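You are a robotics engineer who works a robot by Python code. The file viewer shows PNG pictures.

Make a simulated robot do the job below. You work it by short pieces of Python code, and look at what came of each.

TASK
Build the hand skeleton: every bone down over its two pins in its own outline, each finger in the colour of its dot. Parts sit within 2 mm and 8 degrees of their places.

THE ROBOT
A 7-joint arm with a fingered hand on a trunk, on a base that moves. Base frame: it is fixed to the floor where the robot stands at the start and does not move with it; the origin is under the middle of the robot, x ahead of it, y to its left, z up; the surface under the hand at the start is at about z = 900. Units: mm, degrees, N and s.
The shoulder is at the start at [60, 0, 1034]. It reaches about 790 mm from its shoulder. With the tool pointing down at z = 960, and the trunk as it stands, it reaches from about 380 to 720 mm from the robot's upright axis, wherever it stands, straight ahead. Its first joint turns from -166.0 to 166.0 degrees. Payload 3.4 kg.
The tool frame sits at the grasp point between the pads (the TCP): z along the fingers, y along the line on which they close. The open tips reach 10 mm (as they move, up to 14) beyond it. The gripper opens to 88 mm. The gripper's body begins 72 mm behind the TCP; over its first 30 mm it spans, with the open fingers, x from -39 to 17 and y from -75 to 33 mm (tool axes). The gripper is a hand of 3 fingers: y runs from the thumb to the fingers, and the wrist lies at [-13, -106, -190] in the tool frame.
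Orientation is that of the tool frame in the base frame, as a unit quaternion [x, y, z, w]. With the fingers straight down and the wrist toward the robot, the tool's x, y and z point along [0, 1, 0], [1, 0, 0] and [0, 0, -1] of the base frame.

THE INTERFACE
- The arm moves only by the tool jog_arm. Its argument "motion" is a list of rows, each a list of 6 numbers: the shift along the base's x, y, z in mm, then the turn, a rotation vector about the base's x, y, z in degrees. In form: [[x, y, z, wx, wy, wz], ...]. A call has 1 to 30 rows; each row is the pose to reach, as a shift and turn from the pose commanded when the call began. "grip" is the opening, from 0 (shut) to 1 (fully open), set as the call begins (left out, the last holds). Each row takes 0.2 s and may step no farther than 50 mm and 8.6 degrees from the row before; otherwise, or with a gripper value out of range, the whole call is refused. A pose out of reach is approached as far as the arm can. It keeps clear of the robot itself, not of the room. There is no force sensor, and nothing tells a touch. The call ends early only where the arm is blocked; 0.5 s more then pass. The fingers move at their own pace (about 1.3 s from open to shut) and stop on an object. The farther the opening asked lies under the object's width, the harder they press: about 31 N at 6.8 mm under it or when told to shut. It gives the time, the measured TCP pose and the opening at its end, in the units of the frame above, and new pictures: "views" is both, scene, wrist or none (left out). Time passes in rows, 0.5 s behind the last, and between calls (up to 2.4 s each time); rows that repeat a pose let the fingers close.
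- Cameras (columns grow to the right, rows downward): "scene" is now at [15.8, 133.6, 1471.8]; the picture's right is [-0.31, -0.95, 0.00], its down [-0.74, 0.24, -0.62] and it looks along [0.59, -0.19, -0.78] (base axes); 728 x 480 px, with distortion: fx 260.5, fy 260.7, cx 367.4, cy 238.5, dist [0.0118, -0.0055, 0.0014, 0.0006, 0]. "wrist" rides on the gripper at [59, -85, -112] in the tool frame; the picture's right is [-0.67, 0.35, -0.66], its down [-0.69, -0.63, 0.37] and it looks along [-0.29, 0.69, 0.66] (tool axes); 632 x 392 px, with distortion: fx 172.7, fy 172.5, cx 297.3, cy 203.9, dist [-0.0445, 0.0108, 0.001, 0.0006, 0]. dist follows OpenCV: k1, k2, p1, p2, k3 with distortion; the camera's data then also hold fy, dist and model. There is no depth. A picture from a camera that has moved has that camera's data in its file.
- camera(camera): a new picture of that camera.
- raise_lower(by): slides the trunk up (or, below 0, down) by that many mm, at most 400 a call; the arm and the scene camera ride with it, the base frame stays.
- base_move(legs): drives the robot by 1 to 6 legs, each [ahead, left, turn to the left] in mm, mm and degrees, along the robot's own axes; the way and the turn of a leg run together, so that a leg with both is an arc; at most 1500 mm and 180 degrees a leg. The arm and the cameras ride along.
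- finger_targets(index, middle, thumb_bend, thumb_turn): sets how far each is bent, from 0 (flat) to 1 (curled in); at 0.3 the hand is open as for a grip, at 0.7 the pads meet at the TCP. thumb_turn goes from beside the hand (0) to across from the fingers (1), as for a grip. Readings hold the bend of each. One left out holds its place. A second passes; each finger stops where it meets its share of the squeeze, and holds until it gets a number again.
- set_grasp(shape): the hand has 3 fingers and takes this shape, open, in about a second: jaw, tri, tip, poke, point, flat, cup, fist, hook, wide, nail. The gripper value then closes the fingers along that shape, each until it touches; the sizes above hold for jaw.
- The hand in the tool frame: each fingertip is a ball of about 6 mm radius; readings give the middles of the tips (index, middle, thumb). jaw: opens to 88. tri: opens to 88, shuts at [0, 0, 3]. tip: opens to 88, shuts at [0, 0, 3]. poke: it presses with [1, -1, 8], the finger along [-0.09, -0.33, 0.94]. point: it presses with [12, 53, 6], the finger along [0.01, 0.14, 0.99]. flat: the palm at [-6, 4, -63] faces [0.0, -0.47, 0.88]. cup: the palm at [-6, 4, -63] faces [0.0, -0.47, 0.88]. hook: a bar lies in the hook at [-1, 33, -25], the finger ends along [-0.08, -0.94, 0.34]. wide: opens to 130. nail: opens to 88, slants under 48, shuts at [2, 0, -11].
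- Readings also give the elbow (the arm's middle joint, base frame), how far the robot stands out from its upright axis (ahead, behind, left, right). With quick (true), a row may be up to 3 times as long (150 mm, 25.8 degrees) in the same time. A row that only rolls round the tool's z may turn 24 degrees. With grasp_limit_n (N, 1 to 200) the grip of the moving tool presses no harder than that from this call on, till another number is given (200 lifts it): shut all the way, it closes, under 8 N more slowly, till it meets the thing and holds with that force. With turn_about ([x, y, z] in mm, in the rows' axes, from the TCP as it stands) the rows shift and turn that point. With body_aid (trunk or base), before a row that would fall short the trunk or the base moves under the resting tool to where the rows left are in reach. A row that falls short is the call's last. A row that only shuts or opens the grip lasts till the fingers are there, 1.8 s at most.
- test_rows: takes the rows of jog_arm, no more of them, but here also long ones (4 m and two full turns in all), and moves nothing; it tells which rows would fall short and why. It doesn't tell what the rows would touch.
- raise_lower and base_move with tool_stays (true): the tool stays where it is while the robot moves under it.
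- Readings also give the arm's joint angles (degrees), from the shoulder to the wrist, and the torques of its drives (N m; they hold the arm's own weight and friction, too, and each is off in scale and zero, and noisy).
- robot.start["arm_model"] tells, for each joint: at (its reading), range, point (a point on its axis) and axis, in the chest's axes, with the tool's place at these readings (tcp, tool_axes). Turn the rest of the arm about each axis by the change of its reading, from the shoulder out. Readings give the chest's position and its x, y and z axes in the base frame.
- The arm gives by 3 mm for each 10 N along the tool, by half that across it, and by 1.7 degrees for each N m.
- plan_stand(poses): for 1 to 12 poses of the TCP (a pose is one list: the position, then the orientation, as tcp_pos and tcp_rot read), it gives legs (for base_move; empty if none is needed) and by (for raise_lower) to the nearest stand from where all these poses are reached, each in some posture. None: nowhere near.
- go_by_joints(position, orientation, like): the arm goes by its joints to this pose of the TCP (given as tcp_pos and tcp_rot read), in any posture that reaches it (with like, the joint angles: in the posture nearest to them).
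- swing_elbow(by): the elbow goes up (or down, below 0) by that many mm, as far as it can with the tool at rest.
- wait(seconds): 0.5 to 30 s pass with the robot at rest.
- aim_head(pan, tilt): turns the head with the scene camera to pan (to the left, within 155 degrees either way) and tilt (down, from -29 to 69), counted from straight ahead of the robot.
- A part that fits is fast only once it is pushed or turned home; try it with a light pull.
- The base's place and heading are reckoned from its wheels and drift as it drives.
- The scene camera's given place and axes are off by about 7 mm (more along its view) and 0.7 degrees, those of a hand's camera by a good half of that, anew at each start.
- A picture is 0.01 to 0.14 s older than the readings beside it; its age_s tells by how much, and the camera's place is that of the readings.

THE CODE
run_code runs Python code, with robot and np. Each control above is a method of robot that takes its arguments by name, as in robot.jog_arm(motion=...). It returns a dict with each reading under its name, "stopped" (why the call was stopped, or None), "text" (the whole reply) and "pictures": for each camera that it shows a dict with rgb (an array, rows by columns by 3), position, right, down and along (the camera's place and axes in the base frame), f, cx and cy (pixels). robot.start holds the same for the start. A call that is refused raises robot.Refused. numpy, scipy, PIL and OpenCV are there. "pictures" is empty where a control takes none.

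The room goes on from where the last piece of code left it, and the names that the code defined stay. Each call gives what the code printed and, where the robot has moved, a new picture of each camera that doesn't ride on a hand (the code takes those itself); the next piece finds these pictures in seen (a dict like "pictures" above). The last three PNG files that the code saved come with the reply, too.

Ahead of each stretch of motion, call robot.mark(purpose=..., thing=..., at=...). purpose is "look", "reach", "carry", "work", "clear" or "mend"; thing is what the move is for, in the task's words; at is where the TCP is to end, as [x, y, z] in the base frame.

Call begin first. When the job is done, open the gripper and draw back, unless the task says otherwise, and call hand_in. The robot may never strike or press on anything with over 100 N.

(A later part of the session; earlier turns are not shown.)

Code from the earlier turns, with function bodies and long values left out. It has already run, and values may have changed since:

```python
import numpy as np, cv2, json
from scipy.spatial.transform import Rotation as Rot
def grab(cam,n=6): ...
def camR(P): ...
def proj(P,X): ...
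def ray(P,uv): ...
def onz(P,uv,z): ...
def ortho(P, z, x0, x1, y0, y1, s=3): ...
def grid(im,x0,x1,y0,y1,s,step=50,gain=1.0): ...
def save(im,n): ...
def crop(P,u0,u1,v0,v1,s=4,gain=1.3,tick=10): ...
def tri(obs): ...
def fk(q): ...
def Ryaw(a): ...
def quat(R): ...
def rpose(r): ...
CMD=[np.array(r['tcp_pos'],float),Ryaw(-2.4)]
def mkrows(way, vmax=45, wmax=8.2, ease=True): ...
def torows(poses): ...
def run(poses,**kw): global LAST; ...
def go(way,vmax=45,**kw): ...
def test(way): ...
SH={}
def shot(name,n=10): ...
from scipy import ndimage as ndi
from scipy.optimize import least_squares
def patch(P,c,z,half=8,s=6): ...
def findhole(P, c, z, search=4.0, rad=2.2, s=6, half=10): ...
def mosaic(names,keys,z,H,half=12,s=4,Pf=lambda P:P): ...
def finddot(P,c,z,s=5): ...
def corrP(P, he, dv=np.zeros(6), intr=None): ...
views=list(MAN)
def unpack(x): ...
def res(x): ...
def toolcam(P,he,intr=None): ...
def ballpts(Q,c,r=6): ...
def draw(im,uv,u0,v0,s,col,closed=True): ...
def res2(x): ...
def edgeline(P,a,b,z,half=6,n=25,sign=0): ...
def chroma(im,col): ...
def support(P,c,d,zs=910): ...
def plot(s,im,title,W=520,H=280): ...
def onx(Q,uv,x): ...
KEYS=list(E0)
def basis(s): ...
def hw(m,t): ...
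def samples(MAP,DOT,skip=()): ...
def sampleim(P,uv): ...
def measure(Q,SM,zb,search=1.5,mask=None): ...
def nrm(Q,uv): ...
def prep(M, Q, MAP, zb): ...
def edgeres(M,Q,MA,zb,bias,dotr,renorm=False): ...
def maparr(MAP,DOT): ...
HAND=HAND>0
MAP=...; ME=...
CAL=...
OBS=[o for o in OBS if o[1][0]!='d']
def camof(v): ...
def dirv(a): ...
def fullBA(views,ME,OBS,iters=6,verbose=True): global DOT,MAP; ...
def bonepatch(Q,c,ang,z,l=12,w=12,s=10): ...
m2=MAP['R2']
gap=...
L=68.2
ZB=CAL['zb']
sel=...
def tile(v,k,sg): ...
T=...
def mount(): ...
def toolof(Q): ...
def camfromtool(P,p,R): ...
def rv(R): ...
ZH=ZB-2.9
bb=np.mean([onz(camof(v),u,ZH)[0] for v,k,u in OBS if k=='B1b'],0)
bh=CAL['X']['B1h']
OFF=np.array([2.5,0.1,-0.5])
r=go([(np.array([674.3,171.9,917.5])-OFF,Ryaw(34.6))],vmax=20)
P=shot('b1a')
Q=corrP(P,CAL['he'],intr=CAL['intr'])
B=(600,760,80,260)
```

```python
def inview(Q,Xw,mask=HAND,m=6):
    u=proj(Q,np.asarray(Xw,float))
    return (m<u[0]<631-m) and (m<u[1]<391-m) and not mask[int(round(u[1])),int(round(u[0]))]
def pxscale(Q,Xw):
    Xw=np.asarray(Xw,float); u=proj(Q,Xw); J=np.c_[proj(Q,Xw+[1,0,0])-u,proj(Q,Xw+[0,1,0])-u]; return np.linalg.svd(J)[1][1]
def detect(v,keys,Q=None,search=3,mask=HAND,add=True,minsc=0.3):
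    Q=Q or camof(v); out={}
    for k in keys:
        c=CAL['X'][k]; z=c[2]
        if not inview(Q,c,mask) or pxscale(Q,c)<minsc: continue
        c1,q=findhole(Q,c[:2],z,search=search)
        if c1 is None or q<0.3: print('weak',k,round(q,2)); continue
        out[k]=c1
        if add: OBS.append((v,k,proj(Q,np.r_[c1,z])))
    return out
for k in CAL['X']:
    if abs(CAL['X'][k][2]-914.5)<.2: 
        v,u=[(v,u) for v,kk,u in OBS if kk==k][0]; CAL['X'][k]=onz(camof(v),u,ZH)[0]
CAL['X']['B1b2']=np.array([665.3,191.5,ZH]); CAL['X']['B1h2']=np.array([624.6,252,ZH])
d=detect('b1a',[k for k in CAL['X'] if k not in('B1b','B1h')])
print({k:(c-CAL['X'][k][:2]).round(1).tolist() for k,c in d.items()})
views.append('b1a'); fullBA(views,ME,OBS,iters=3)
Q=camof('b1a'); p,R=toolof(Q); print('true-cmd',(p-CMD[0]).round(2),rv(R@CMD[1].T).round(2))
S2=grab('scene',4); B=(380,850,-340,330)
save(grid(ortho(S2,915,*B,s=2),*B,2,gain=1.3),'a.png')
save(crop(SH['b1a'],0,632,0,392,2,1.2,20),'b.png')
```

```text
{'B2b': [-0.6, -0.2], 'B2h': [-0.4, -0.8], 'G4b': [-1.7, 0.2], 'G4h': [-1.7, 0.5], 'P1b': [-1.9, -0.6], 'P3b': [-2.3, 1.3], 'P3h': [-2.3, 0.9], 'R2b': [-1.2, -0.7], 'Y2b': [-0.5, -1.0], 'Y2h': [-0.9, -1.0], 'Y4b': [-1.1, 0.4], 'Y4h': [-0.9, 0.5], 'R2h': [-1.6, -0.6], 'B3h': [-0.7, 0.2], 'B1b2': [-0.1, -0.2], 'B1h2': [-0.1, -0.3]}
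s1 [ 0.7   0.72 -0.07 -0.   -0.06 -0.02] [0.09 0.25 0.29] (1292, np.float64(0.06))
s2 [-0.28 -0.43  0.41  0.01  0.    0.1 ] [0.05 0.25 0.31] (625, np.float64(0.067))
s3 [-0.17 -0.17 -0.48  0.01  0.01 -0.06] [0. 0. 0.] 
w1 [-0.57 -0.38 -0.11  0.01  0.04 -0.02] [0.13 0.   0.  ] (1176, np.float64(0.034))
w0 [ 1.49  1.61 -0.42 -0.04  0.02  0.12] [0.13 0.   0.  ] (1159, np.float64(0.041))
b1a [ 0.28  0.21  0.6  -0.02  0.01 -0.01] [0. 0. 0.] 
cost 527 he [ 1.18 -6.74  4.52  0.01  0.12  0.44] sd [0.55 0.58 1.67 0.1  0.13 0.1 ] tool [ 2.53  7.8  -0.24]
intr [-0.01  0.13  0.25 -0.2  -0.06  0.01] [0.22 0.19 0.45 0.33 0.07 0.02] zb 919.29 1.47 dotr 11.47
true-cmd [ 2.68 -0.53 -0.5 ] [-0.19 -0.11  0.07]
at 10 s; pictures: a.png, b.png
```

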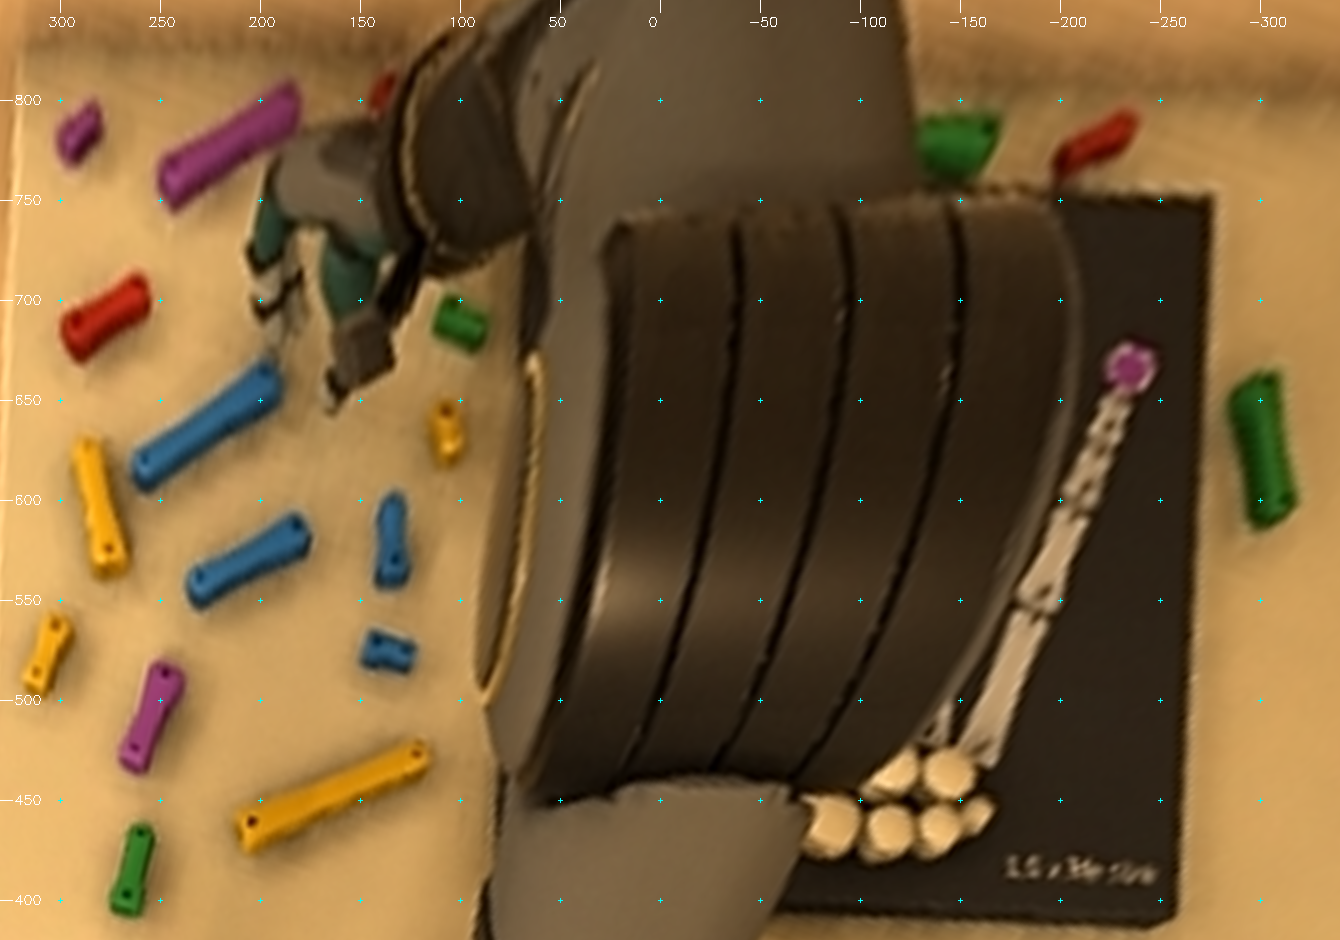

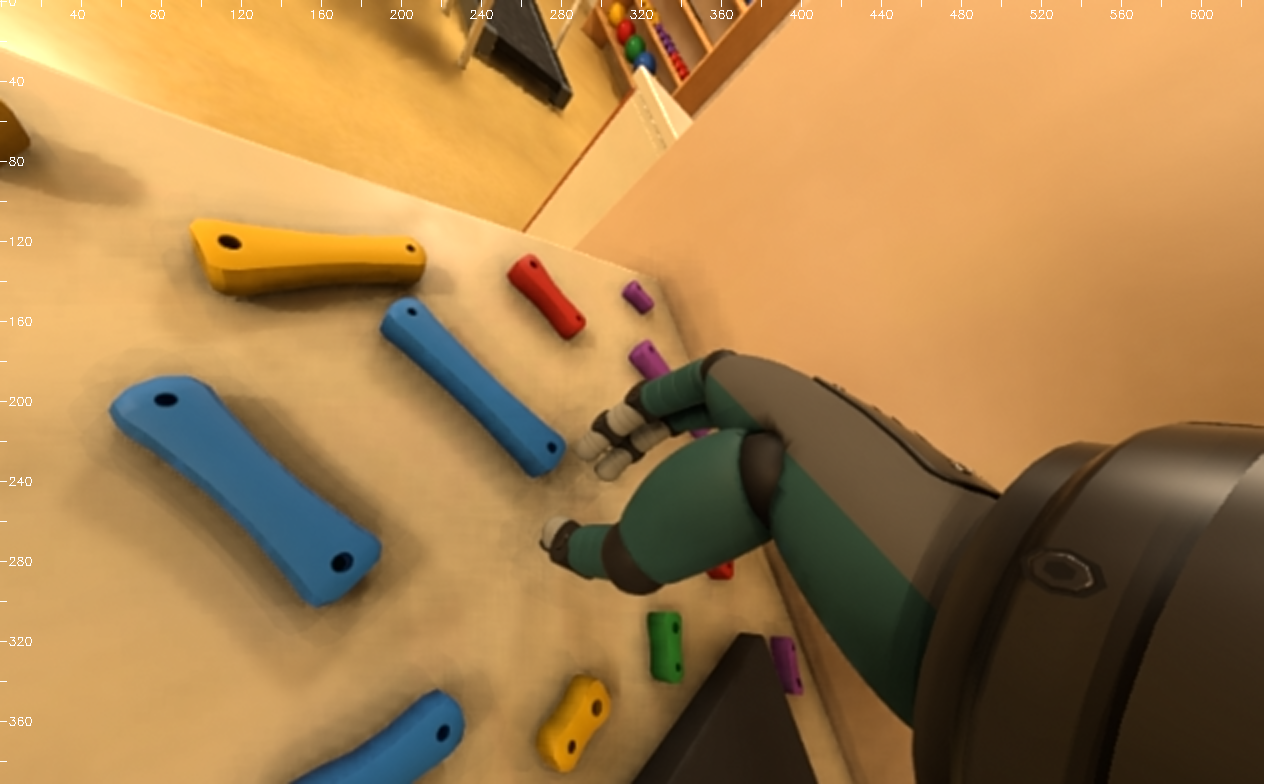

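```python
ZB=CAL['zb']; ZH=ZB-2.7
Q=camof('b1a'); bb=onz(Q,[u for v,k,u in OBS if k=='B1b2'][0],ZH)[0]; bh=onz(Q,[u for v,k,u in OBS if k=='B1h2'][0],ZH)[0]
c=(bb+bh)[:2]/2; ang=np.degrees(np.arctan2(*(bh-bb)[1::-1])); print(c,ang,np.linalg.norm(bh-bb))
OFF=np.array([2.6,-0.3,-0.5]); g=np.r_[c+dirv(ang)*6,0]-OFF; R=Ryaw(ang-90)
robot.mark(purpose='mend',thing='blue metacarpal bone (it lies 65 mm further on)',at=[g[0],g[1],913])
p0_=CMD[0].copy()
r=run([(p0_+[-3,4,9],R),((p0_+g*[1,1,0]+[0,0,p0_[2]])/2+[0,0,13],R),(g+[1,-2,927],R),(g+[0,0,918],R),(g+[0,0,913.5],R),(g+[0,0,912],R)])
print(r['fingertips'],r['joint torques'])
P=shot('b1b')
def locate_pts(v,keys,verbose=True):
    Q0=corrP(SH[v],CAL['he'],intr=CAL['intr']); d=detect(v,keys,Q0)
    ob=[(k,u) for vv,k,u in OBS if vv==v and k in keys]; Xs=np.array([CAL['X'][k] for k,u in ob]); U=np.array([u for k,u in ob])
    f=least_squares(lambda x:np.r_[((proj(corrP(SH[v],CAL['he'],x,CAL['intr']),Xs)-U)/.15).ravel(),x[:3]/.6,x[3:]/.09],np.zeros(6),loss='soft_l1')
    CAL['dv'][v]=f.x; p,R=toolof(camof(v)); pc,Rc=SH[v]['cmd']
    if verbose: print(v,len(ob),'dv',f.x.round(2),'tool',p.round(2),'true-cmd',(p-pc).round(2),rv(R@Rc.T).round(2),'res',np.abs(f.fun[:-6]*.15).max().round(2))
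    return p,R
locate_pts('b1b',[k for k in CAL['X'] if k[:2]!='B1'])
save(crop(P,190,390,150,330,6,1.3),'a.png')
```

```text
[646.01520789 221.90651062] 124.00813451802604 73.24685364900118
t 11.2 cmd [640.1 227.2 912.5] err [ 2.  -1.  -0.2] [-0.31 -0.09  0.04] open 30.1 stopped None
[[5.1, 20.0, 2.9], [-8.0, 19.8, 3.0], [0.0, -20.8, 1.6]] [0.26, -9.67, -0.36, -4.93, 0.33, -0.16, -0.02]
b1b 9 dv [ 0.76  0.25 -0.87 -0.09 -0.28 -0.19] tool [643.27 226.36 912.13] true-cmd [ 3.21 -0.82 -0.37] [-0.44 -0.34 -0.1 ] res 2.35
at 11 s; pictures: scene, a.png
```

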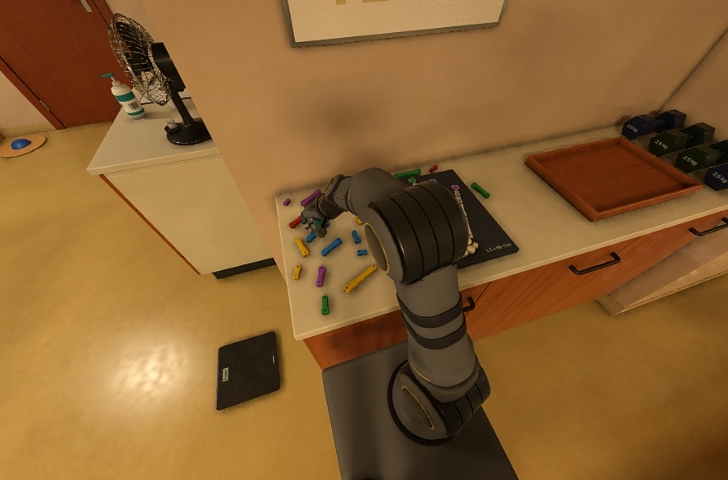

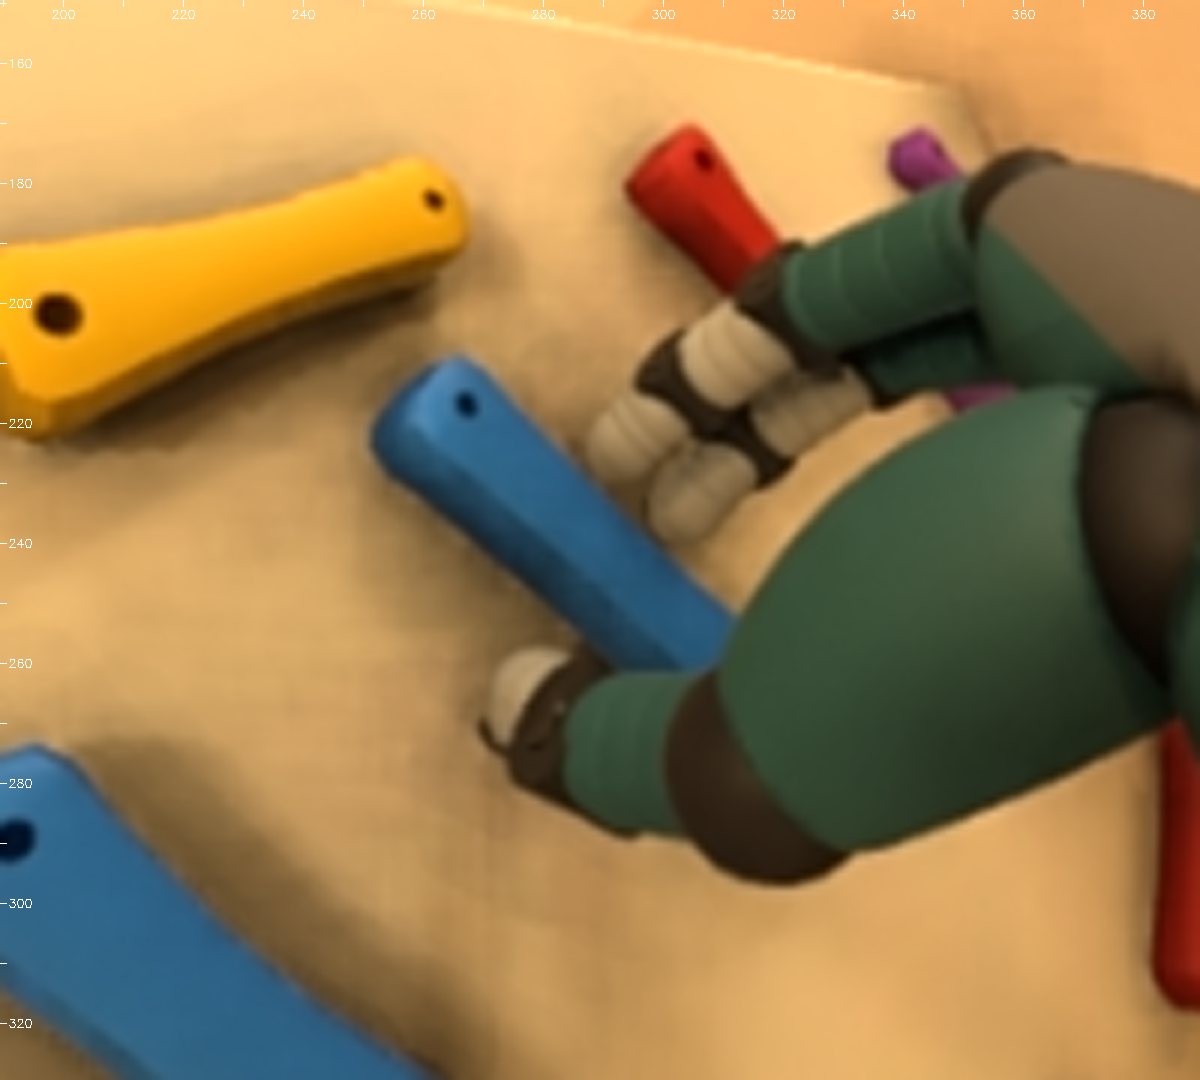

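```python
def showres(v):
    Q=camof(v); print({k:(proj(Q,CAL['X'][k])-u).round(1).tolist() for vv,k,u in OBS if vv==v})
showres('b1b')
robot.mark(purpose='reach',thing='blue metacarpal bone',at=[643,226,910])
r=run([(CMD[0]+[0,0,-1.8],CMD[1]),(CMD[0]+[0,0,-3.3],CMD[1])])
print(r['fingertips'],r['joint torques'],r['bend'])
P=shot('b1c')
locate_pts('b1c',[k for k in CAL['X'] if k[:2]!='B1']); showres('b1c')
save(crop(P,190,390,150,330,6,1.3),'a.png')
```

```text
{'B2b': [0.5, 1.7], 'B2h': [0.1, 1.7], 'G4b': [-0.1, -0.0], 'G4h': [0.1, 0.8], 'P2b': [0.2, -1.9], 'R2b': [-0.1, -0.2], 'Y2b': [-0.8, 0.2], 'Y2h': [-0.2, -0.2], 'Y3b': [-2.3, -0.1]}
t 11.9 cmd [640.1 227.2 909.2] err [ 2.1 -0.6  1.4] [-0.31 -0.09  0.04] open 30.0 stopped None
[[5.1, 20.0, 2.9], [-8.0, 19.8, 3.0], [0.0, -20.8, 1.6]] [0.41, -8.72, -0.61, -4.24, 0.16, -0.17, -0.04] [0.57, 0.57, 0.55, 1.0]
b1c 9 dv [ 0.73 -0.15 -0.63 -0.2  -0.14 -0.16] tool [642.77 226.46 909.53] true-cmd [ 2.71 -0.72  0.33] [-0.41 -0.3  -0.08] res 2.2
{'B2b': [0.6, 1.5], 'B2h': [0.1, 1.5], 'G4b': [-0.1, 0.1], 'G4h': [0.0, 0.1], 'P2b': [0.1, -2.2], 'R2b': [-0.0, -0.1], 'Y2b': [-0.8, 0.0], 'Y2h': [-0.2, -0.1], 'Y3b': [-2.2, -0.0]}
at 12 s; pictures: scene, a.png
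```

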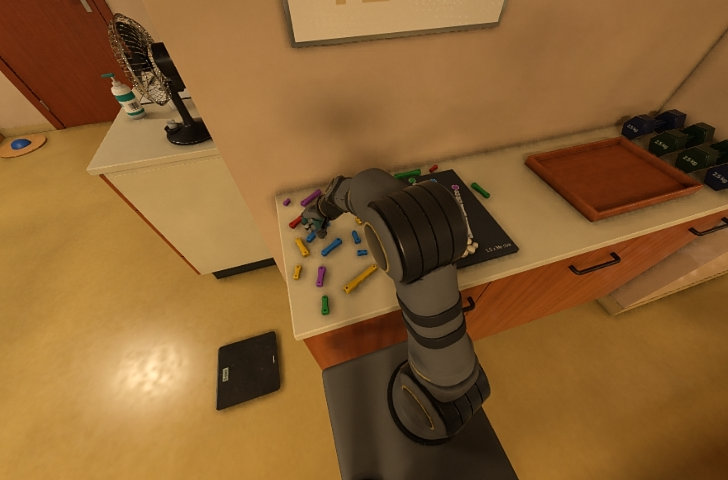

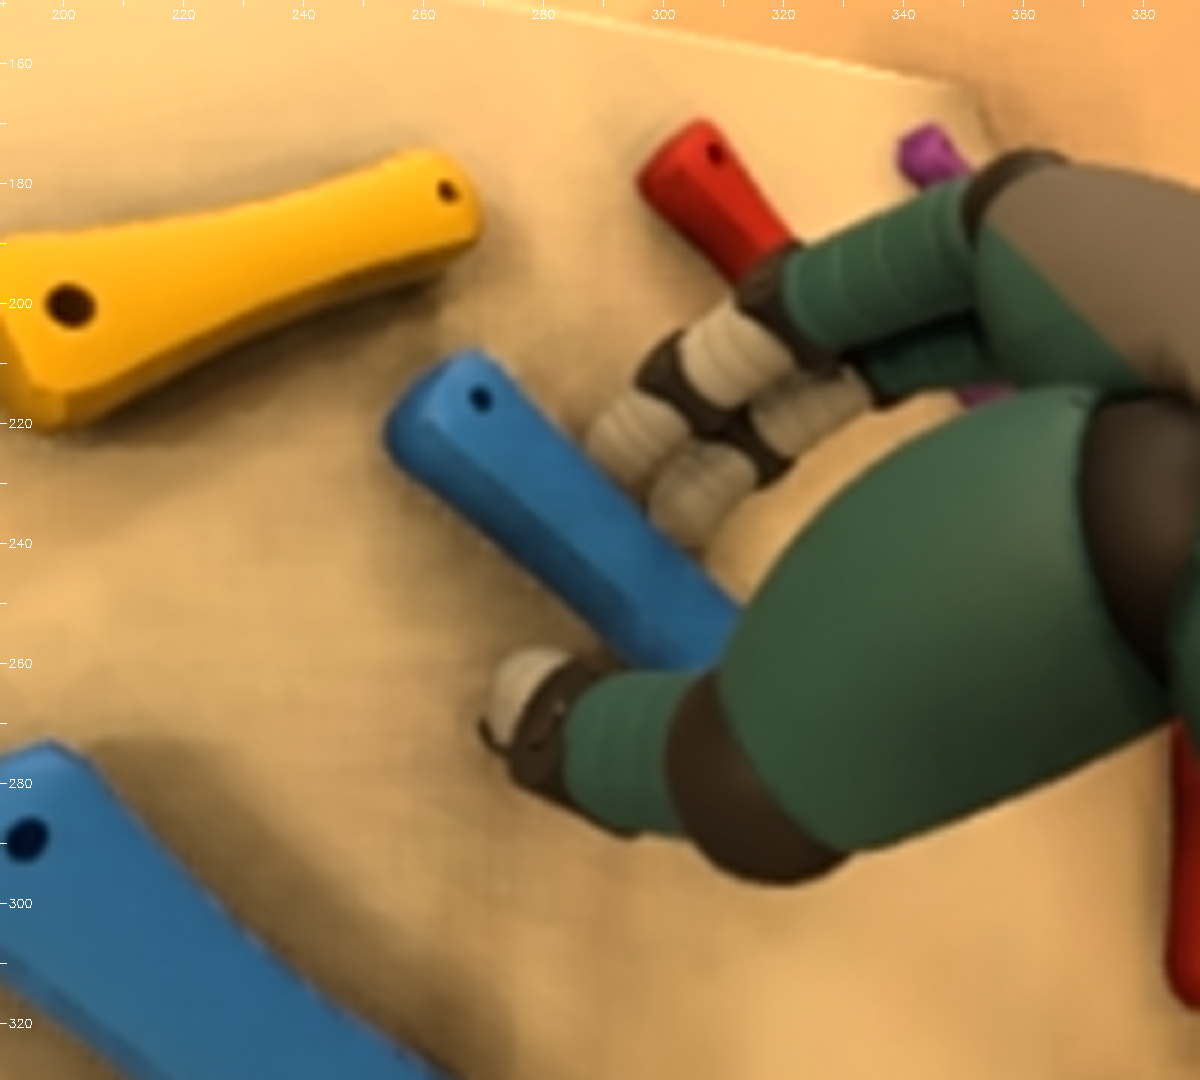

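```python
robot.mark(purpose='reach',thing='blue metacarpal bone',at=[643,226,911])
t=CMD[0]+[0,0,1.6]
r=run([(t,CMD[1]),(t,CMD[1])],grip=0.0,grasp_limit_n=15)
print(r['fingertips'],r['joint torques'],r['bend'])
P=shot('b1d')
locate_pts('b1d',[k for k in CAL['X'] if k[:2]!='B1']); showres('b1d')
save(crop(P,190,390,150,330,6,1.3),'a.png')
views+=['b1b','b1c','b1d']
OBS=[o for o in OBS if not(o[0] in('b1b','b1c','b1d') and o[1]=='G4h')]
fullBA(views,ME,OBS,iters=5)
for v in views[2:]: showres(v)
print({k:v.round(1).tolist() for k,v in CAL['X'].items()})
```

```text
t 12.9 cmd [640.1 227.2 910.8] err [ 1.3 -0.5 -0.7] [-0.31 -0.09  0.04] open 10.0 stopped None
[[4.8, 10.8, 4.5], [-9.2, 10.7, 3.9], [-0.1, -14.8, 3.1]] [-0.28, -8.93, -0.86, -5.01, 0.16, -0.04, 0.06] [0.65, 0.66, 0.64, 1.0]
b1d 9 dv [-0.03  0.46  0.2  -0.26 -0.2  -0.21] tool [642.93 226.39 910.47] true-cmd [ 2.87 -0.79 -0.33] [-0.41 -0.3  -0.06] res 2.34
{'B2b': [0.6, 1.8], 'B2h': [-0.0, 1.7], 'G4b': [-0.1, -0.1], 'G4h': [0.1, 0.4], 'P2b': [0.1, -2.3], 'R2b': [0.0, 0.0], 'Y2b': [-0.8, 0.1], 'Y2h': [-0.3, -0.1], 'Y3b': [-2.3, -0.1]}
s1 [ 0.71  0.72 -0.16 -0.   -0.06 -0.02] [0.08 0.25 0.28] (1292, np.float64(0.06))
s2 [-0.22 -0.45  0.34  0.02 -0.    0.12] [0.04 0.25 0.31] (625, np.float64(0.068))
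s3 [-0.27  0.13 -0.64  0.03  0.03 -0.07] [0. 0. 0.] 
w1 [-0.66 -0.37 -0.03  0.02  0.02 -0.02] [0.13 0.   0.  ] (1176, np.float64(0.033))
w0 [ 1.43  1.42 -0.35 -0.03  0.01  0.13] [0.12 0.   0.  ] (1159, np.float64(0.041))
b1a [ 0.13  0.54  0.33 -0.    0.01 -0.02] [0. 0. 0.] 
b1b [ 0.42 -0.16 -0.26  0.06 -0.05  0.01] [0. 0. 0.] 
b1c [ 0.29 -0.47 -0.06 -0.05  0.05  0.  ] [0. 0. 0.] 
b1d [-0.44  0.01  0.77 -0.08 -0.01 -0.02] [0. 0. 0.] 
cost 553 he [ 1.23 -6.69  5.09 -0.01  0.13  0.47] sd [0.54 0.57 1.61 0.1  0.12 0.09] tool [2.31 8.18 0.12]
intr [-0.08  0.08  0.26 -0.31 -0.04  0.01] [0.21 0.19 0.43 0.32 0.07 0.02] zb 918.63 1.4 dotr 11.49
{'P4b': [0.5, -0.3], 'P4h': [0.5, -0.3], 'P1b': [-0.1, -0.0], 'P1h': [0.6, -0.0], 'P3h': [0.0, 0.0], 'P3b': [-0.1, 0.0], 'R2b': [-0.0, -0.1], 'R2h': [-0.1, -0.1], 'B1h': [0.1, 0.0], 'G4b': [0.1, 0.1], 'G4h': [-0.1, 0.2], 'Y4b': [-0.0, -0.0], 'Y4h': [0.0, -0.1], 'Y2h': [0.0, -0.0], 'Y2b': [0.0, 0.0], 'B2b': [0.0, -0.0], 'B2h': [-0.0, 0.0], 'B3h': [-0.0, 0.0], 'B3b': [-0.0, -0.0], 'Y3b': [0.0, 0.0]}
{'P1b': [0.0, -0.1], 'R2b': [-0.1, -0.1], 'B1b': [-0.0, 0.0], 'B1h': [-0.1, 0.4], 'G4b': [-0.0, -0.1], 'Y4b': [0.1, -0.0], 'Y4h': [0.0, -0.0], 'Y2h': [0.0, 0.1], 'Y2b': [0.1, -0.1], 'B2b': [-0.1, 0.1], 'B2h': [0.0, 0.1], 'B3b': [-0.0, -0.0], 'B4b': [0.1, 0.0], 'Y3b': [-0.1, -0.1], 'P2b': [0.1, 0.1], 'Y1b': [-0.0, -0.0], 'Y1h': [0.1, 0.0]}
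{'B1b': [0.0, -0.0], 'B1h': [-0.1, -0.0], 'Y2h': [0.0, -0.1], 'Y2b': [0.1, 0.1], 'B2b': [-0.1, 0.1], 'B2h': [-0.2, 0.2], 'B3b': [0.1, 0.0], 'B4b': [-0.1, -0.0], 'B4h': [-0.3, -0.6], 'Y3b': [0.0, -0.1], 'Y3h': [-0.5, -0.9], 'P2b': [0.1, -0.1], 'P2h': [-0.6, -1.0], 'Y1b': [0.0, 0.0], 'Y1h': [-0.1, -0.0]}
{'B2b': [0.0, -0.0], 'B2h': [-0.0, -0.0], 'G4b': [0.0, -0.1], 'G4h': [0.1, -0.0], 'P1b': [0.0, 0.0], 'P3b': [0.0, 0.0], 'P3h': [-0.0, -0.0], 'R2b': [0.0, 0.1], 'Y2b': [-0.0, -0.0], 'Y2h': [-0.0, 0.0], 'Y4b': [-0.0, 0.0], 'Y4h': [-0.0, 0.1], 'R2h': [0.1, 0.1], 'B3h': [0.0, -0.0], 'B1b2': [-0.3, 0.4], 'B1h2': [-0.9, -0.3]}
{'B2b': [-0.1, 0.1], 'B2h': [0.0, 0.0], 'G4b': [-0.0, 0.0], 'P2b': [0.1, 0.0], 'R2b': [-0.0, -0.1], 'Y2b': [-0.0, 0.0], 'Y2h': [0.0, -0.1], 'Y3b': [-0.0, -0.0]}
{'B2b': [0.0, -0.1], 'B2h': [0.1, -0.1], 'G4b': [-0.0, 0.1], 'P2b': [-0.1, 0.0], 'R2b': [-0.0, 0.0], 'Y2b': [-0.0, -0.0], 'Y2h': [0.0, 0.1], 'Y3b': [0.1, 0.1]}
{'B2b': [0.1, 0.1], 'B2h': [-0.0, 0.0], 'G4b': [0.1, -0.1], 'P2b': [-0.0, -0.3], 'R2b': [0.0, 0.1], 'Y2b': [-0.0, 0.0], 'Y2h': [-0.0, 0.0], 'Y3b': [-0.0, 0.0]}
{'B1b': [702.1, 138.1, 912.7], 'B1h': [657.4, 197.7, 915.4], 'B2b': [590.5, 177.5, 915.8], 'B2h': [565.7, 225.3, 915.4], 'B3b': [574.1, 127.3, 915.4], 'B4b': [533.1, 135.9, 915.6], 'G1h': [790.0, -84.2, 914.8], 'G4b': [701.4, 97.6, 914.8], 'G4h': [694.2, 84.4, 914.7], 'P1b': [771.0, 237.1, 916.7], 'P2b': [517.8, 243.5, 915.5], 'P3b': [788.4, 12.6, 915.4], 'P3h': [799.3, 27.0, 915.2], 'R1h': [761.6, 98.1, 916.0], 'R2b': [694.1, 286.8, 915.9], 'Y1b': [442.7, 200.6, 915.4], 'Y1h': [476.1, 116.9, 916.1], 'Y2b': [580.7, 271.7, 915.6], 'Y2h': [632.1, 282.1, 915.4], 'Y3b': [543.0, 298.9, 915.0], 'Y4b': [648.7, 100.4, 914.8], 'Y4h': [635.4, 98.0, 914.8], 'G1b': [784.8, -169.8, 917.2], 'P4b':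 [790.8, 287.6, 917.2], 'P4h': [798.4, 278.7, 917.2], 'P1h': [806.8, 180.0, 917.2], 'R2h': [714.3, 256.0, 915.5], 'B3h': [602.5, 127.4, 915.2], 'B4h': [529.6, 120.3, 917.2], 'Y3h': [518.9, 307.1, 917.2], 'P2h': [480.1, 259.0, 917.2], 'B1b2': [665.3, 191.5, 917.2], 'B1h2': [624.6, 252.0, 917.2]}
at 13 s; pictures: scene, a.png
```

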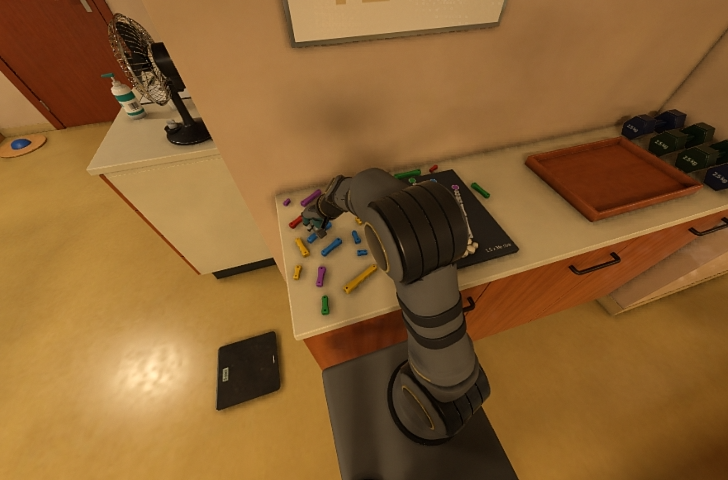

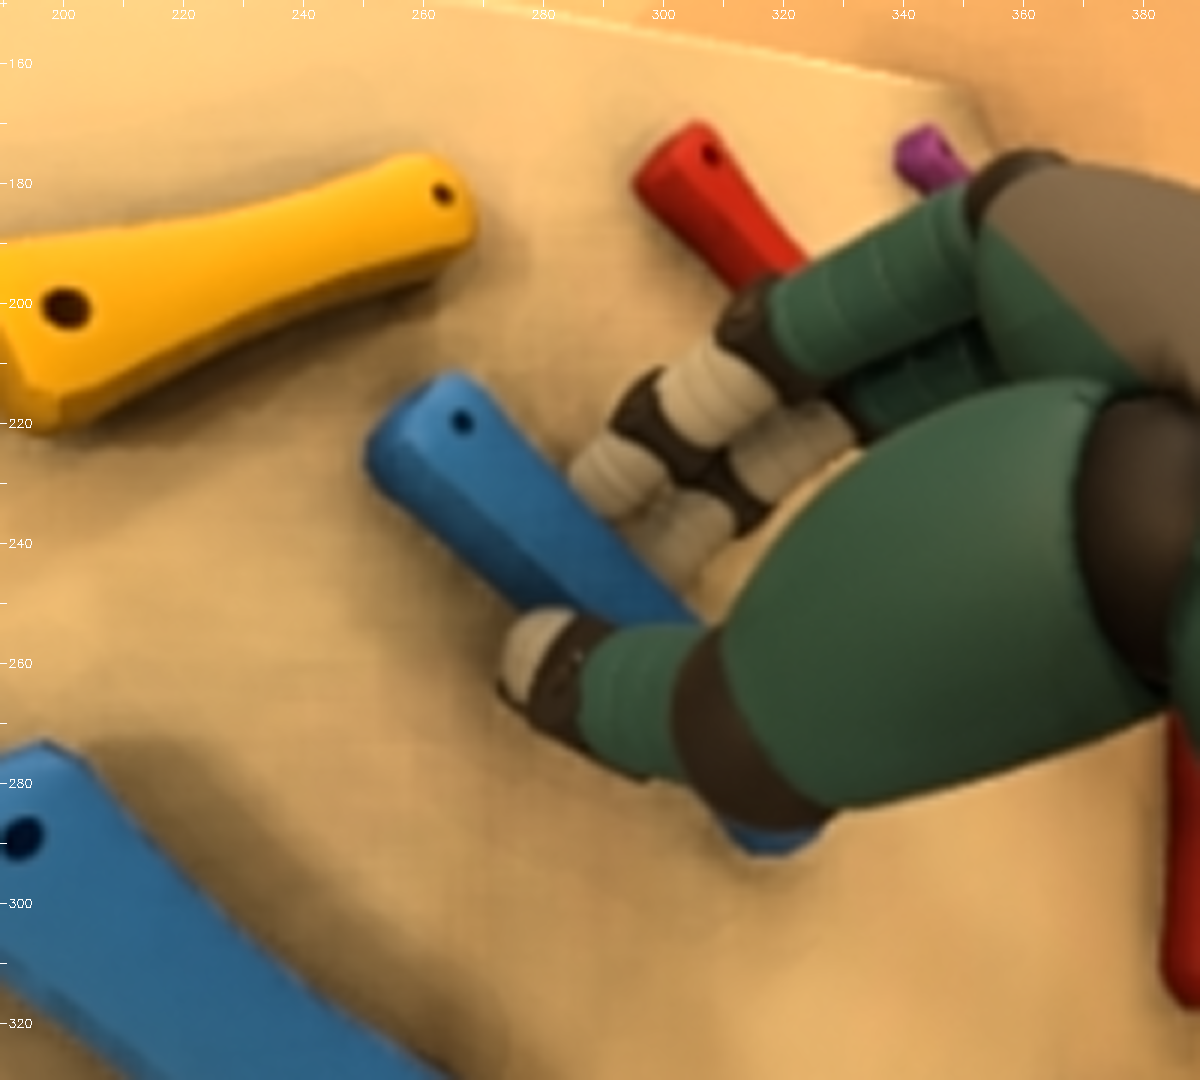

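```python
save(crop(SH['b1d'],0,300,90,392,4,1.2),'a.png')
a=crop(SH['s2'],55,115,15,80,10,1.3); b=crop(SH['s2'],140,205,20,85,10,1.3)
c=crop(SH['s3'],0,70,90,155,10,1.3); d=crop(SH['b1a'],255,310,325,390,10,1.3)
save(np.vstack([np.hstack([a,b]),np.hstack([c,d])]),'b.png')
```

```text
at 13 s; pictures: a.png, b.png
```

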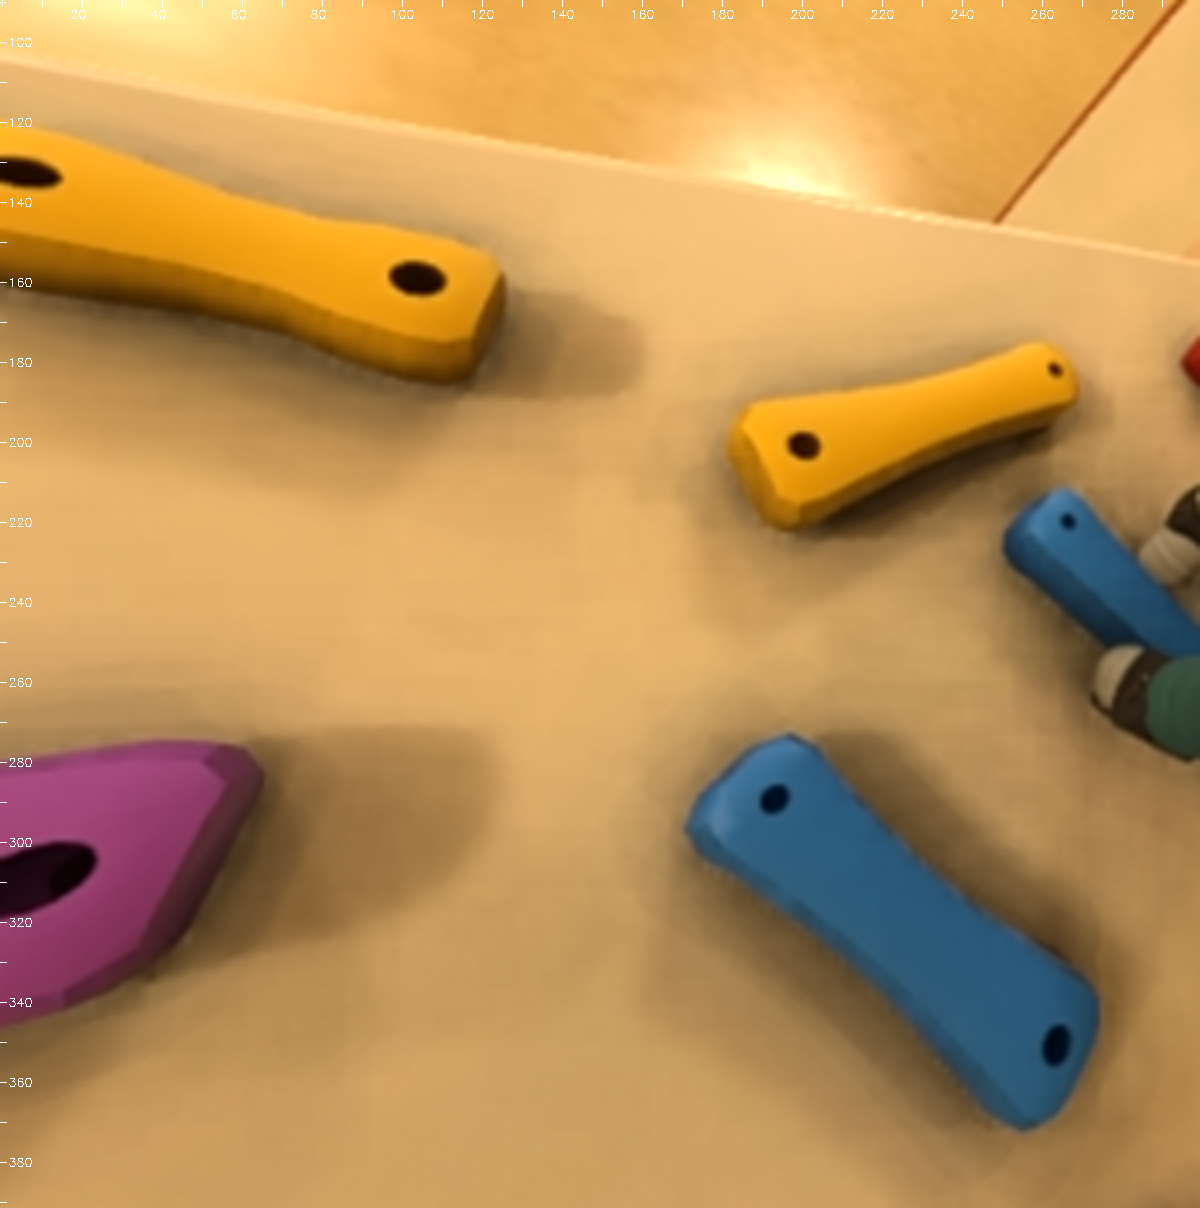

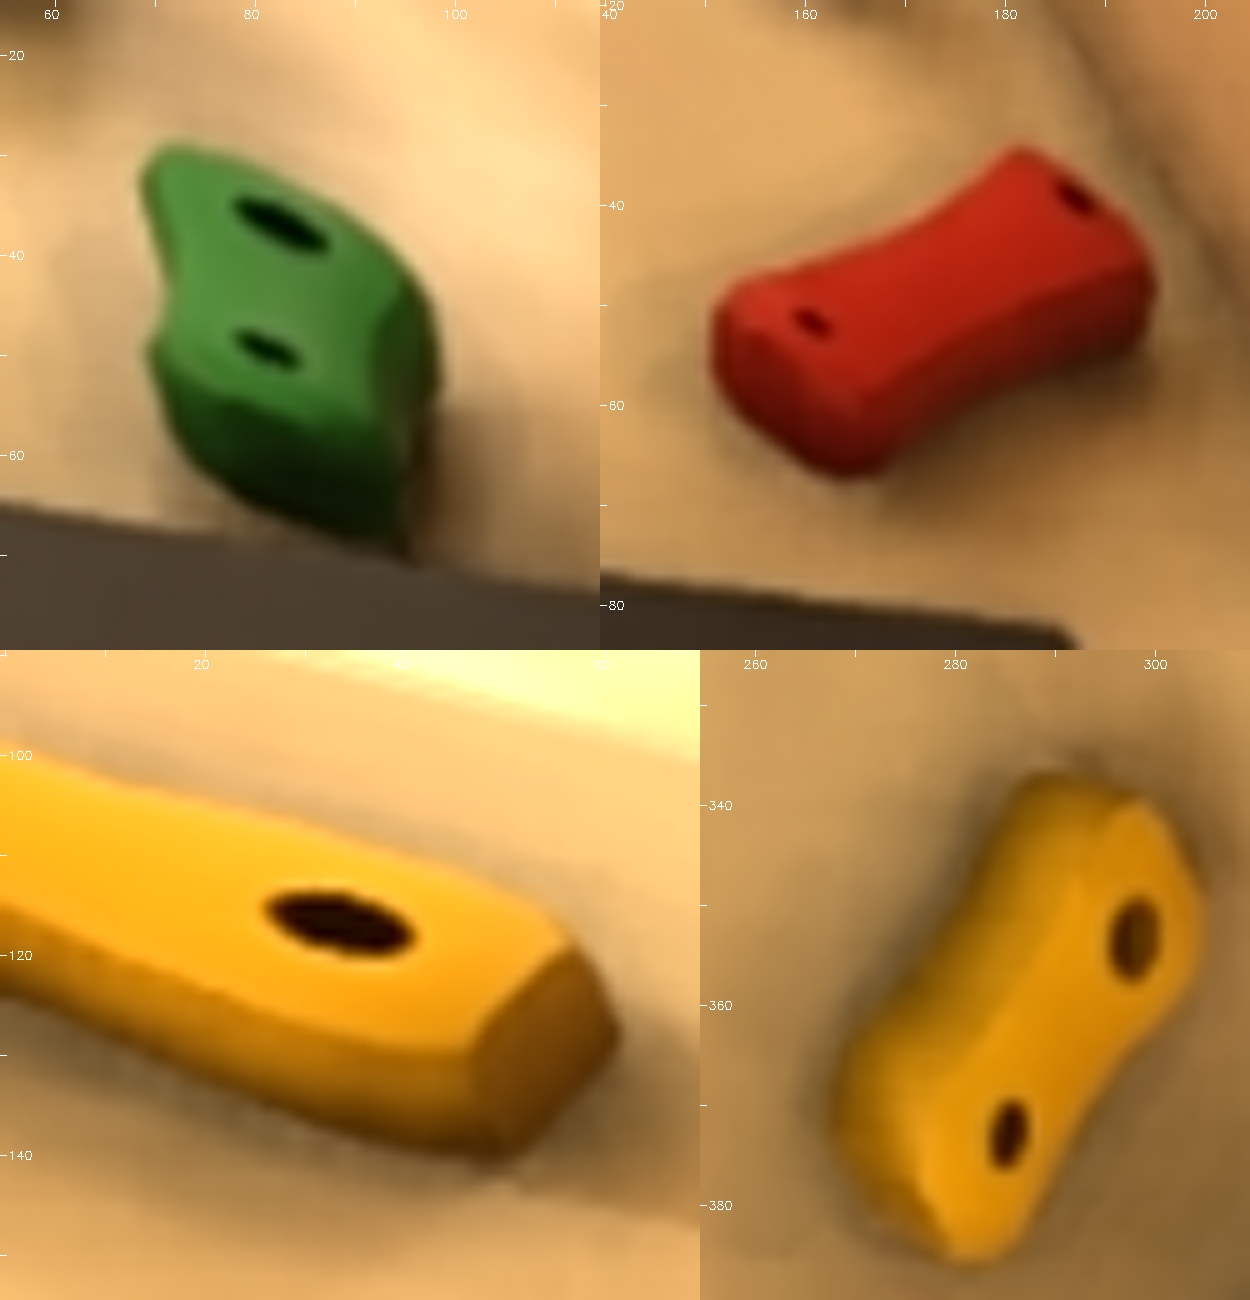

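```python
ZB=CAL['zb']; ZT=ZB-18.0
LEV=np.array([0,.15,.35,.65,.85,1.0])
# shape: side insets(6), width slope per level(6), end insets(6), base chamfer(2), head chamfer(2), heights by type(4), end shift
SHP=np.r_[[2.5,1.4,.9,.9,1.4,2.5],np.zeros(6),[1.2,.6,.3,.3,.6,1.2],[1.5,2.0],[3.0,3.0],[15,15,14.6,14.2],0.0]
SHP0=SHP.copy()
def btype(k): return int(k[1])-1 if k[0]!='R' else (0,1,3)[int(k[1])-1]
_HW={}
def bonemesh(k,shp=None):
    shp=SHP if shp is None else shp; m=MAP[k]; L=m[3]; H=shp[22+btype(k)]
    key=(k,m.tobytes())
    if key not in _HW:
        ts=np.linspace(-L/2+5,L/2-6,7); _HW[key]=(ts,hw(m,np.r_[-L/2+3,ts,L/2-4]))
    ts,h=_HW[key]; V=np.zeros((11,12,3))
    for j in range(6):
        e=shp[12+j]; t=np.r_[-L/2+e,-L/2+e+shp[19],ts,L/2-e-shp[21],L/2-e]+shp[26]
        w=np.r_[h[0]-shp[18],h,h[-1]-shp[20]]; w=w-shp[j]-shp[6+j]*(w-8.5)
        V[:,j]=np.c_[t,w,np.full(11,(LEV[j]-1)*H)]; V[:,11-j]=np.c_[t,-w,np.full(11,(LEV[j]-1)*H)]
    return V   # origin: midway between the holes, on the top face
EDG=np.array([(i*12+j,(i+1)*12+j) for i in range(10) for j in range(12)]+[(i*12+j,i*12+(j+1)%12) for i in(0,1,2,8,9,10) for j in range(12)])
def bR(yaw,pitch=0,roll=0): return Rot.from_euler('ZYX',[yaw,pitch,roll],degrees=True).as_matrix()
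def silsamples(Q,Vw,step=1.5):
    uv=proj(Q,Vw); 
    if uv.min()<-500: return None
    lo=uv.reshape(-1,2).min(0)-4; hi=uv.reshape(-1,2).max(0)+4; S=8; im=np.zeros((int((hi[1]-lo[1])*S),int((hi[0]-lo[0])*S)),np.uint8)
    for i in range(10): cv2.fillConvexPoly(im,cv2.convexHull(np.round((uv[i:i+2].reshape(-1,2)-lo)*S*16).astype(np.int32)),1,8,4)
    D=ndi.distance_transform_edt(im)/S; U=uv.reshape(-1,2); out=[]
    for a,b in EDG:
        l=np.linalg.norm(U[b]-U[a]); 
        if l<0.8: continue
        n=max(1,int(l/step)); f=(np.arange(n)+.5)/n; p=U[a]+f[:,None]*(U[b]-U[a]); nn=np.array([U[b,1]-U[a,1],U[a,0]-U[b,0]])/l
        g=lambda q:ndi.map_coordinates(D,((q-lo)*S)[:,::-1].T,order=1)
        d0=g(p); dp=g(p+nn*1.2); dm=g(p-nn*1.2)
        for i in np.where((d0<0.26)&(np.maximum(dp,dm)>0.8))[0]:
            sg=1 if dp[i]<dm[i] else -1; out.append((a,b,f[i],*p[i],*(nn*sg)))
    out=np.array(out); keep=[]
    for i in range(len(out)):
        if all(np.hypot(*(out[i,3:5]-out[j,3:5]))>step*.6 for j in keep): keep.append(i)
    return out[keep]
def iscol(c,col):
    r,g,b=np.maximum(c,1)
    return {'B':b>1.15*r and b>0.85*g,'G':g>1.15*r and g>1.7*b,'R':r>2.8*g and r>2.8*b,'P':b>1.15*g and r>1.4*g,'Y':r>3.6*b and g>2.2*b and 1.15*g<r<2.3*g}[col]
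def silmeasure(Q,SS,col,search=2.0,mask=None):
    if SS is None: return np.zeros((0,7))
    s=np.arange(-7,7.01,.1); out=[]
    for a,b,f,u,v,nx,ny in SS:
        if not(8<u<623 and 8<v<383): continue
        if mask is not None and mask[int(round(v)),int(round(u))]: continue
        pr=sampleim(Q,np.c_[u+s*nx,v+s*ny]); dg=np.linalg.norm(np.gradient(ndi.gaussian_filter1d(pr,4,axis=0),axis=0),axis=1)
        ch=(pr+4)/(pr+4).sum(1,keepdims=True); dc=np.linalg.norm(np.gradient(ndi.gaussian_filter1d(ch,5,axis=0),axis=0),axis=1)
        i=np.argmax(np.where(np.abs(s)<=search,dc,0)); ok=True
        for it in range(2):
            fg=pr[i-17:i-11].mean(0); bg=pr[i+13:i+19].mean(0); d=fg-bg
            if not iscol(fg,col) or iscol(bg,col) or np.linalg.norm(d)<18: ok=False;break
            al=(pr-bg)@d/(d@d); seg=al[i-12:i+13]; cr=np.where((seg[:-1]>=.5)&(seg[1:]<.5))[0]
            if len(cr)!=1: ok=False;break
            j=i-12+cr[0]; off=s[j]+.1*(al[j]-.5)/(al[j]-al[j+1]); i=j
            if abs(off)>search+.5: ok=False;break
        if ok: out.append((a,b,f,u+off*nx,v+off*ny,nx,ny))
    return np.array(out).reshape(-1,7)
def silres(Q,Vw,SMs):
    if len(SMs)==0: return np.zeros(0)
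    V=Vw.reshape(-1,3); a=V[SMs[:,0].astype(int)]; b=V[SMs[:,1].astype(int)]; f=SMs[:,2:3]
    p=proj(Q,a+(b-a)*f); t=proj(Q,a+(b-a)*(f+.02))-p; n=np.c_[t[:,1],-t[:,0]]; n/=np.linalg.norm(n,axis=1,keepdims=True); n*=np.sign((n*SMs[:,5:7]).sum(1))[:,None]
    return ((SMs[:,3:5]-p)*n).sum(1)
def holepose(b,h): return np.r_[(b+h)/2,np.degrees(np.arctan2(h[1]-b[1],h[0]-b[0]))]
Xc=CAL['X']
for k,(v,) in {'B1b2':('b1a',),'B1h2':('b1a',)}.items(): Xc[k]=onz(camof(v),[u for vv,kk,u in OBS if kk==k][0],915.8)[0]
FIT=[('B2',v) for v in('s3','b1a','b1d')]+[('Y2',v) for v in('s3','b1a','b1d')]+[('Y4',v) for v in('s3','b1a')]+[('G4',v) for v in('s2','s3','b1a')]+[('R2',v) for v in('s3','b1a')]+[('B3','s3'),('B1','b1a'),('B1','b1b'),('B1','b1c')]
BP={k:holepose(Xc[k+'b'+('2' if k=='B1' else '')],Xc[k+'h'+('2' if k=='B1' else '')]) for k,v in FIT}
def worldmesh(k,p,shp=None): return bonemesh(k,shp)@bR(p[3]).T+p[:3]
CQ={v:camof(v) for k,v in FIT}
for it in range(4):
    D=[silmeasure(CQ[v],silsamples(CQ[v],worldmesh(k,BP[k])),k[0],2.5 if it<2 else 1.3,HAND if k!='B1' else None) for k,v in FIT]
    def rr(x): return np.concatenate([silres(CQ[v],worldmesh(k,BP[k],x),d)/.25 for (k,v),d in zip(FIT,D)]+[(x-SHP0)/np.r_[[.6]*6,[.1]*6,[.5]*6,[.6]*4,[.5]*4,.3]])
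    f=least_squares(rr,SHP,loss='soft_l1',max_nfev=10); SHP=f.x
print(SHP[:6].round(2),SHP[6:12].round(2),SHP[12:18].round(2),SHP[18:].round(2))
for (k,v),d in zip(FIT,D): e=silres(CQ[v],worldmesh(k,BP[k]),d); print(k,v,len(d),np.median(e).round(2),np.median(np.abs(e)).round(2))
def overlay(Q,Vw,SMs=None,box=None,s=6,pts=(),gain=1.3):
    uv=proj(Q,Vw).reshape(-1,2)
    if box is None: c=(uv.min(0)+uv.max(0))/2; box=(int(max(0,c[0]-55)),int(max(0,c[0]-55))+110,int(min(282,max(0,c[1]-55))),int(min(282,max(0,c[1]-55)))+110)
    im=crop(Q,*box,s,gain); SS=silsamples(Q,Vw,1.0); tp=lambda p:tuple(np.round((np.asarray(p)-[box[0],box[2]]+.5)*s-.5).astype(int).tolist())
    for p in SS[:,3:5]: cv2.circle(im,tp(p),1,(255,255,255),-1)
    if SMs is not None:
        for p in SMs[:,3:5]: cv2.circle(im,tp(p),1,(255,0,255),-1)
    for p in pts: cv2.drawMarker(im,tp(proj(Q,p)),(0,255,255),0,9,1)
    return im
T=[overlay(CQ[v],worldmesh(k,BP[k]),d,s=4.5) for (k,v),d in zip(FIT,D) if (k,v) in(('B2','b1d'),('Y2','b1d'),('G4','b1a'),('R2','b1a'),('B1','b1a'),('B1','b1c'))]
save(np.vstack([np.hstack(T[:3]),np.hstack(T[3:])]),'a.png')
```

```text
[2.82 1.19 1.   1.   1.77 4.38] [ 0.19 -0.04  0.09  0.07 -0.03 -0.04] [0.35 0.61 0.41 0.49 0.75 0.25] [ 1.85  1.82  2.73  2.68 13.65 13.62 13.05 12.47 -0.27]
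B2 s3 155 -0.03 0.16
B2 b1a 225 0.1 0.21
B2 b1d 184 -0.0 0.21
Y2 s3 87 -0.16 0.2
Y2 b1a 116 -0.05 0.11
Y2 b1d 87 -0.13 0.25
Y4 s3 48 0.16 0.26
Y4 b1a 54 0.29 0.33
G4 s2 53 -0.08 0.21
G4 s3 35 0.17 0.22
G4 b1a 51 -0.01 0.18
R2 s3 50 0.0 0.17
R2 b1a 54 -0.02 0.12
B3 s3 98 0.02 0.13
B1 b1a 161 -0.06 0.12
B1 b1b 88 -0.04 0.15
B1 b1c 87 -0.02 0.16
at 13 s; pictures: a.png
```

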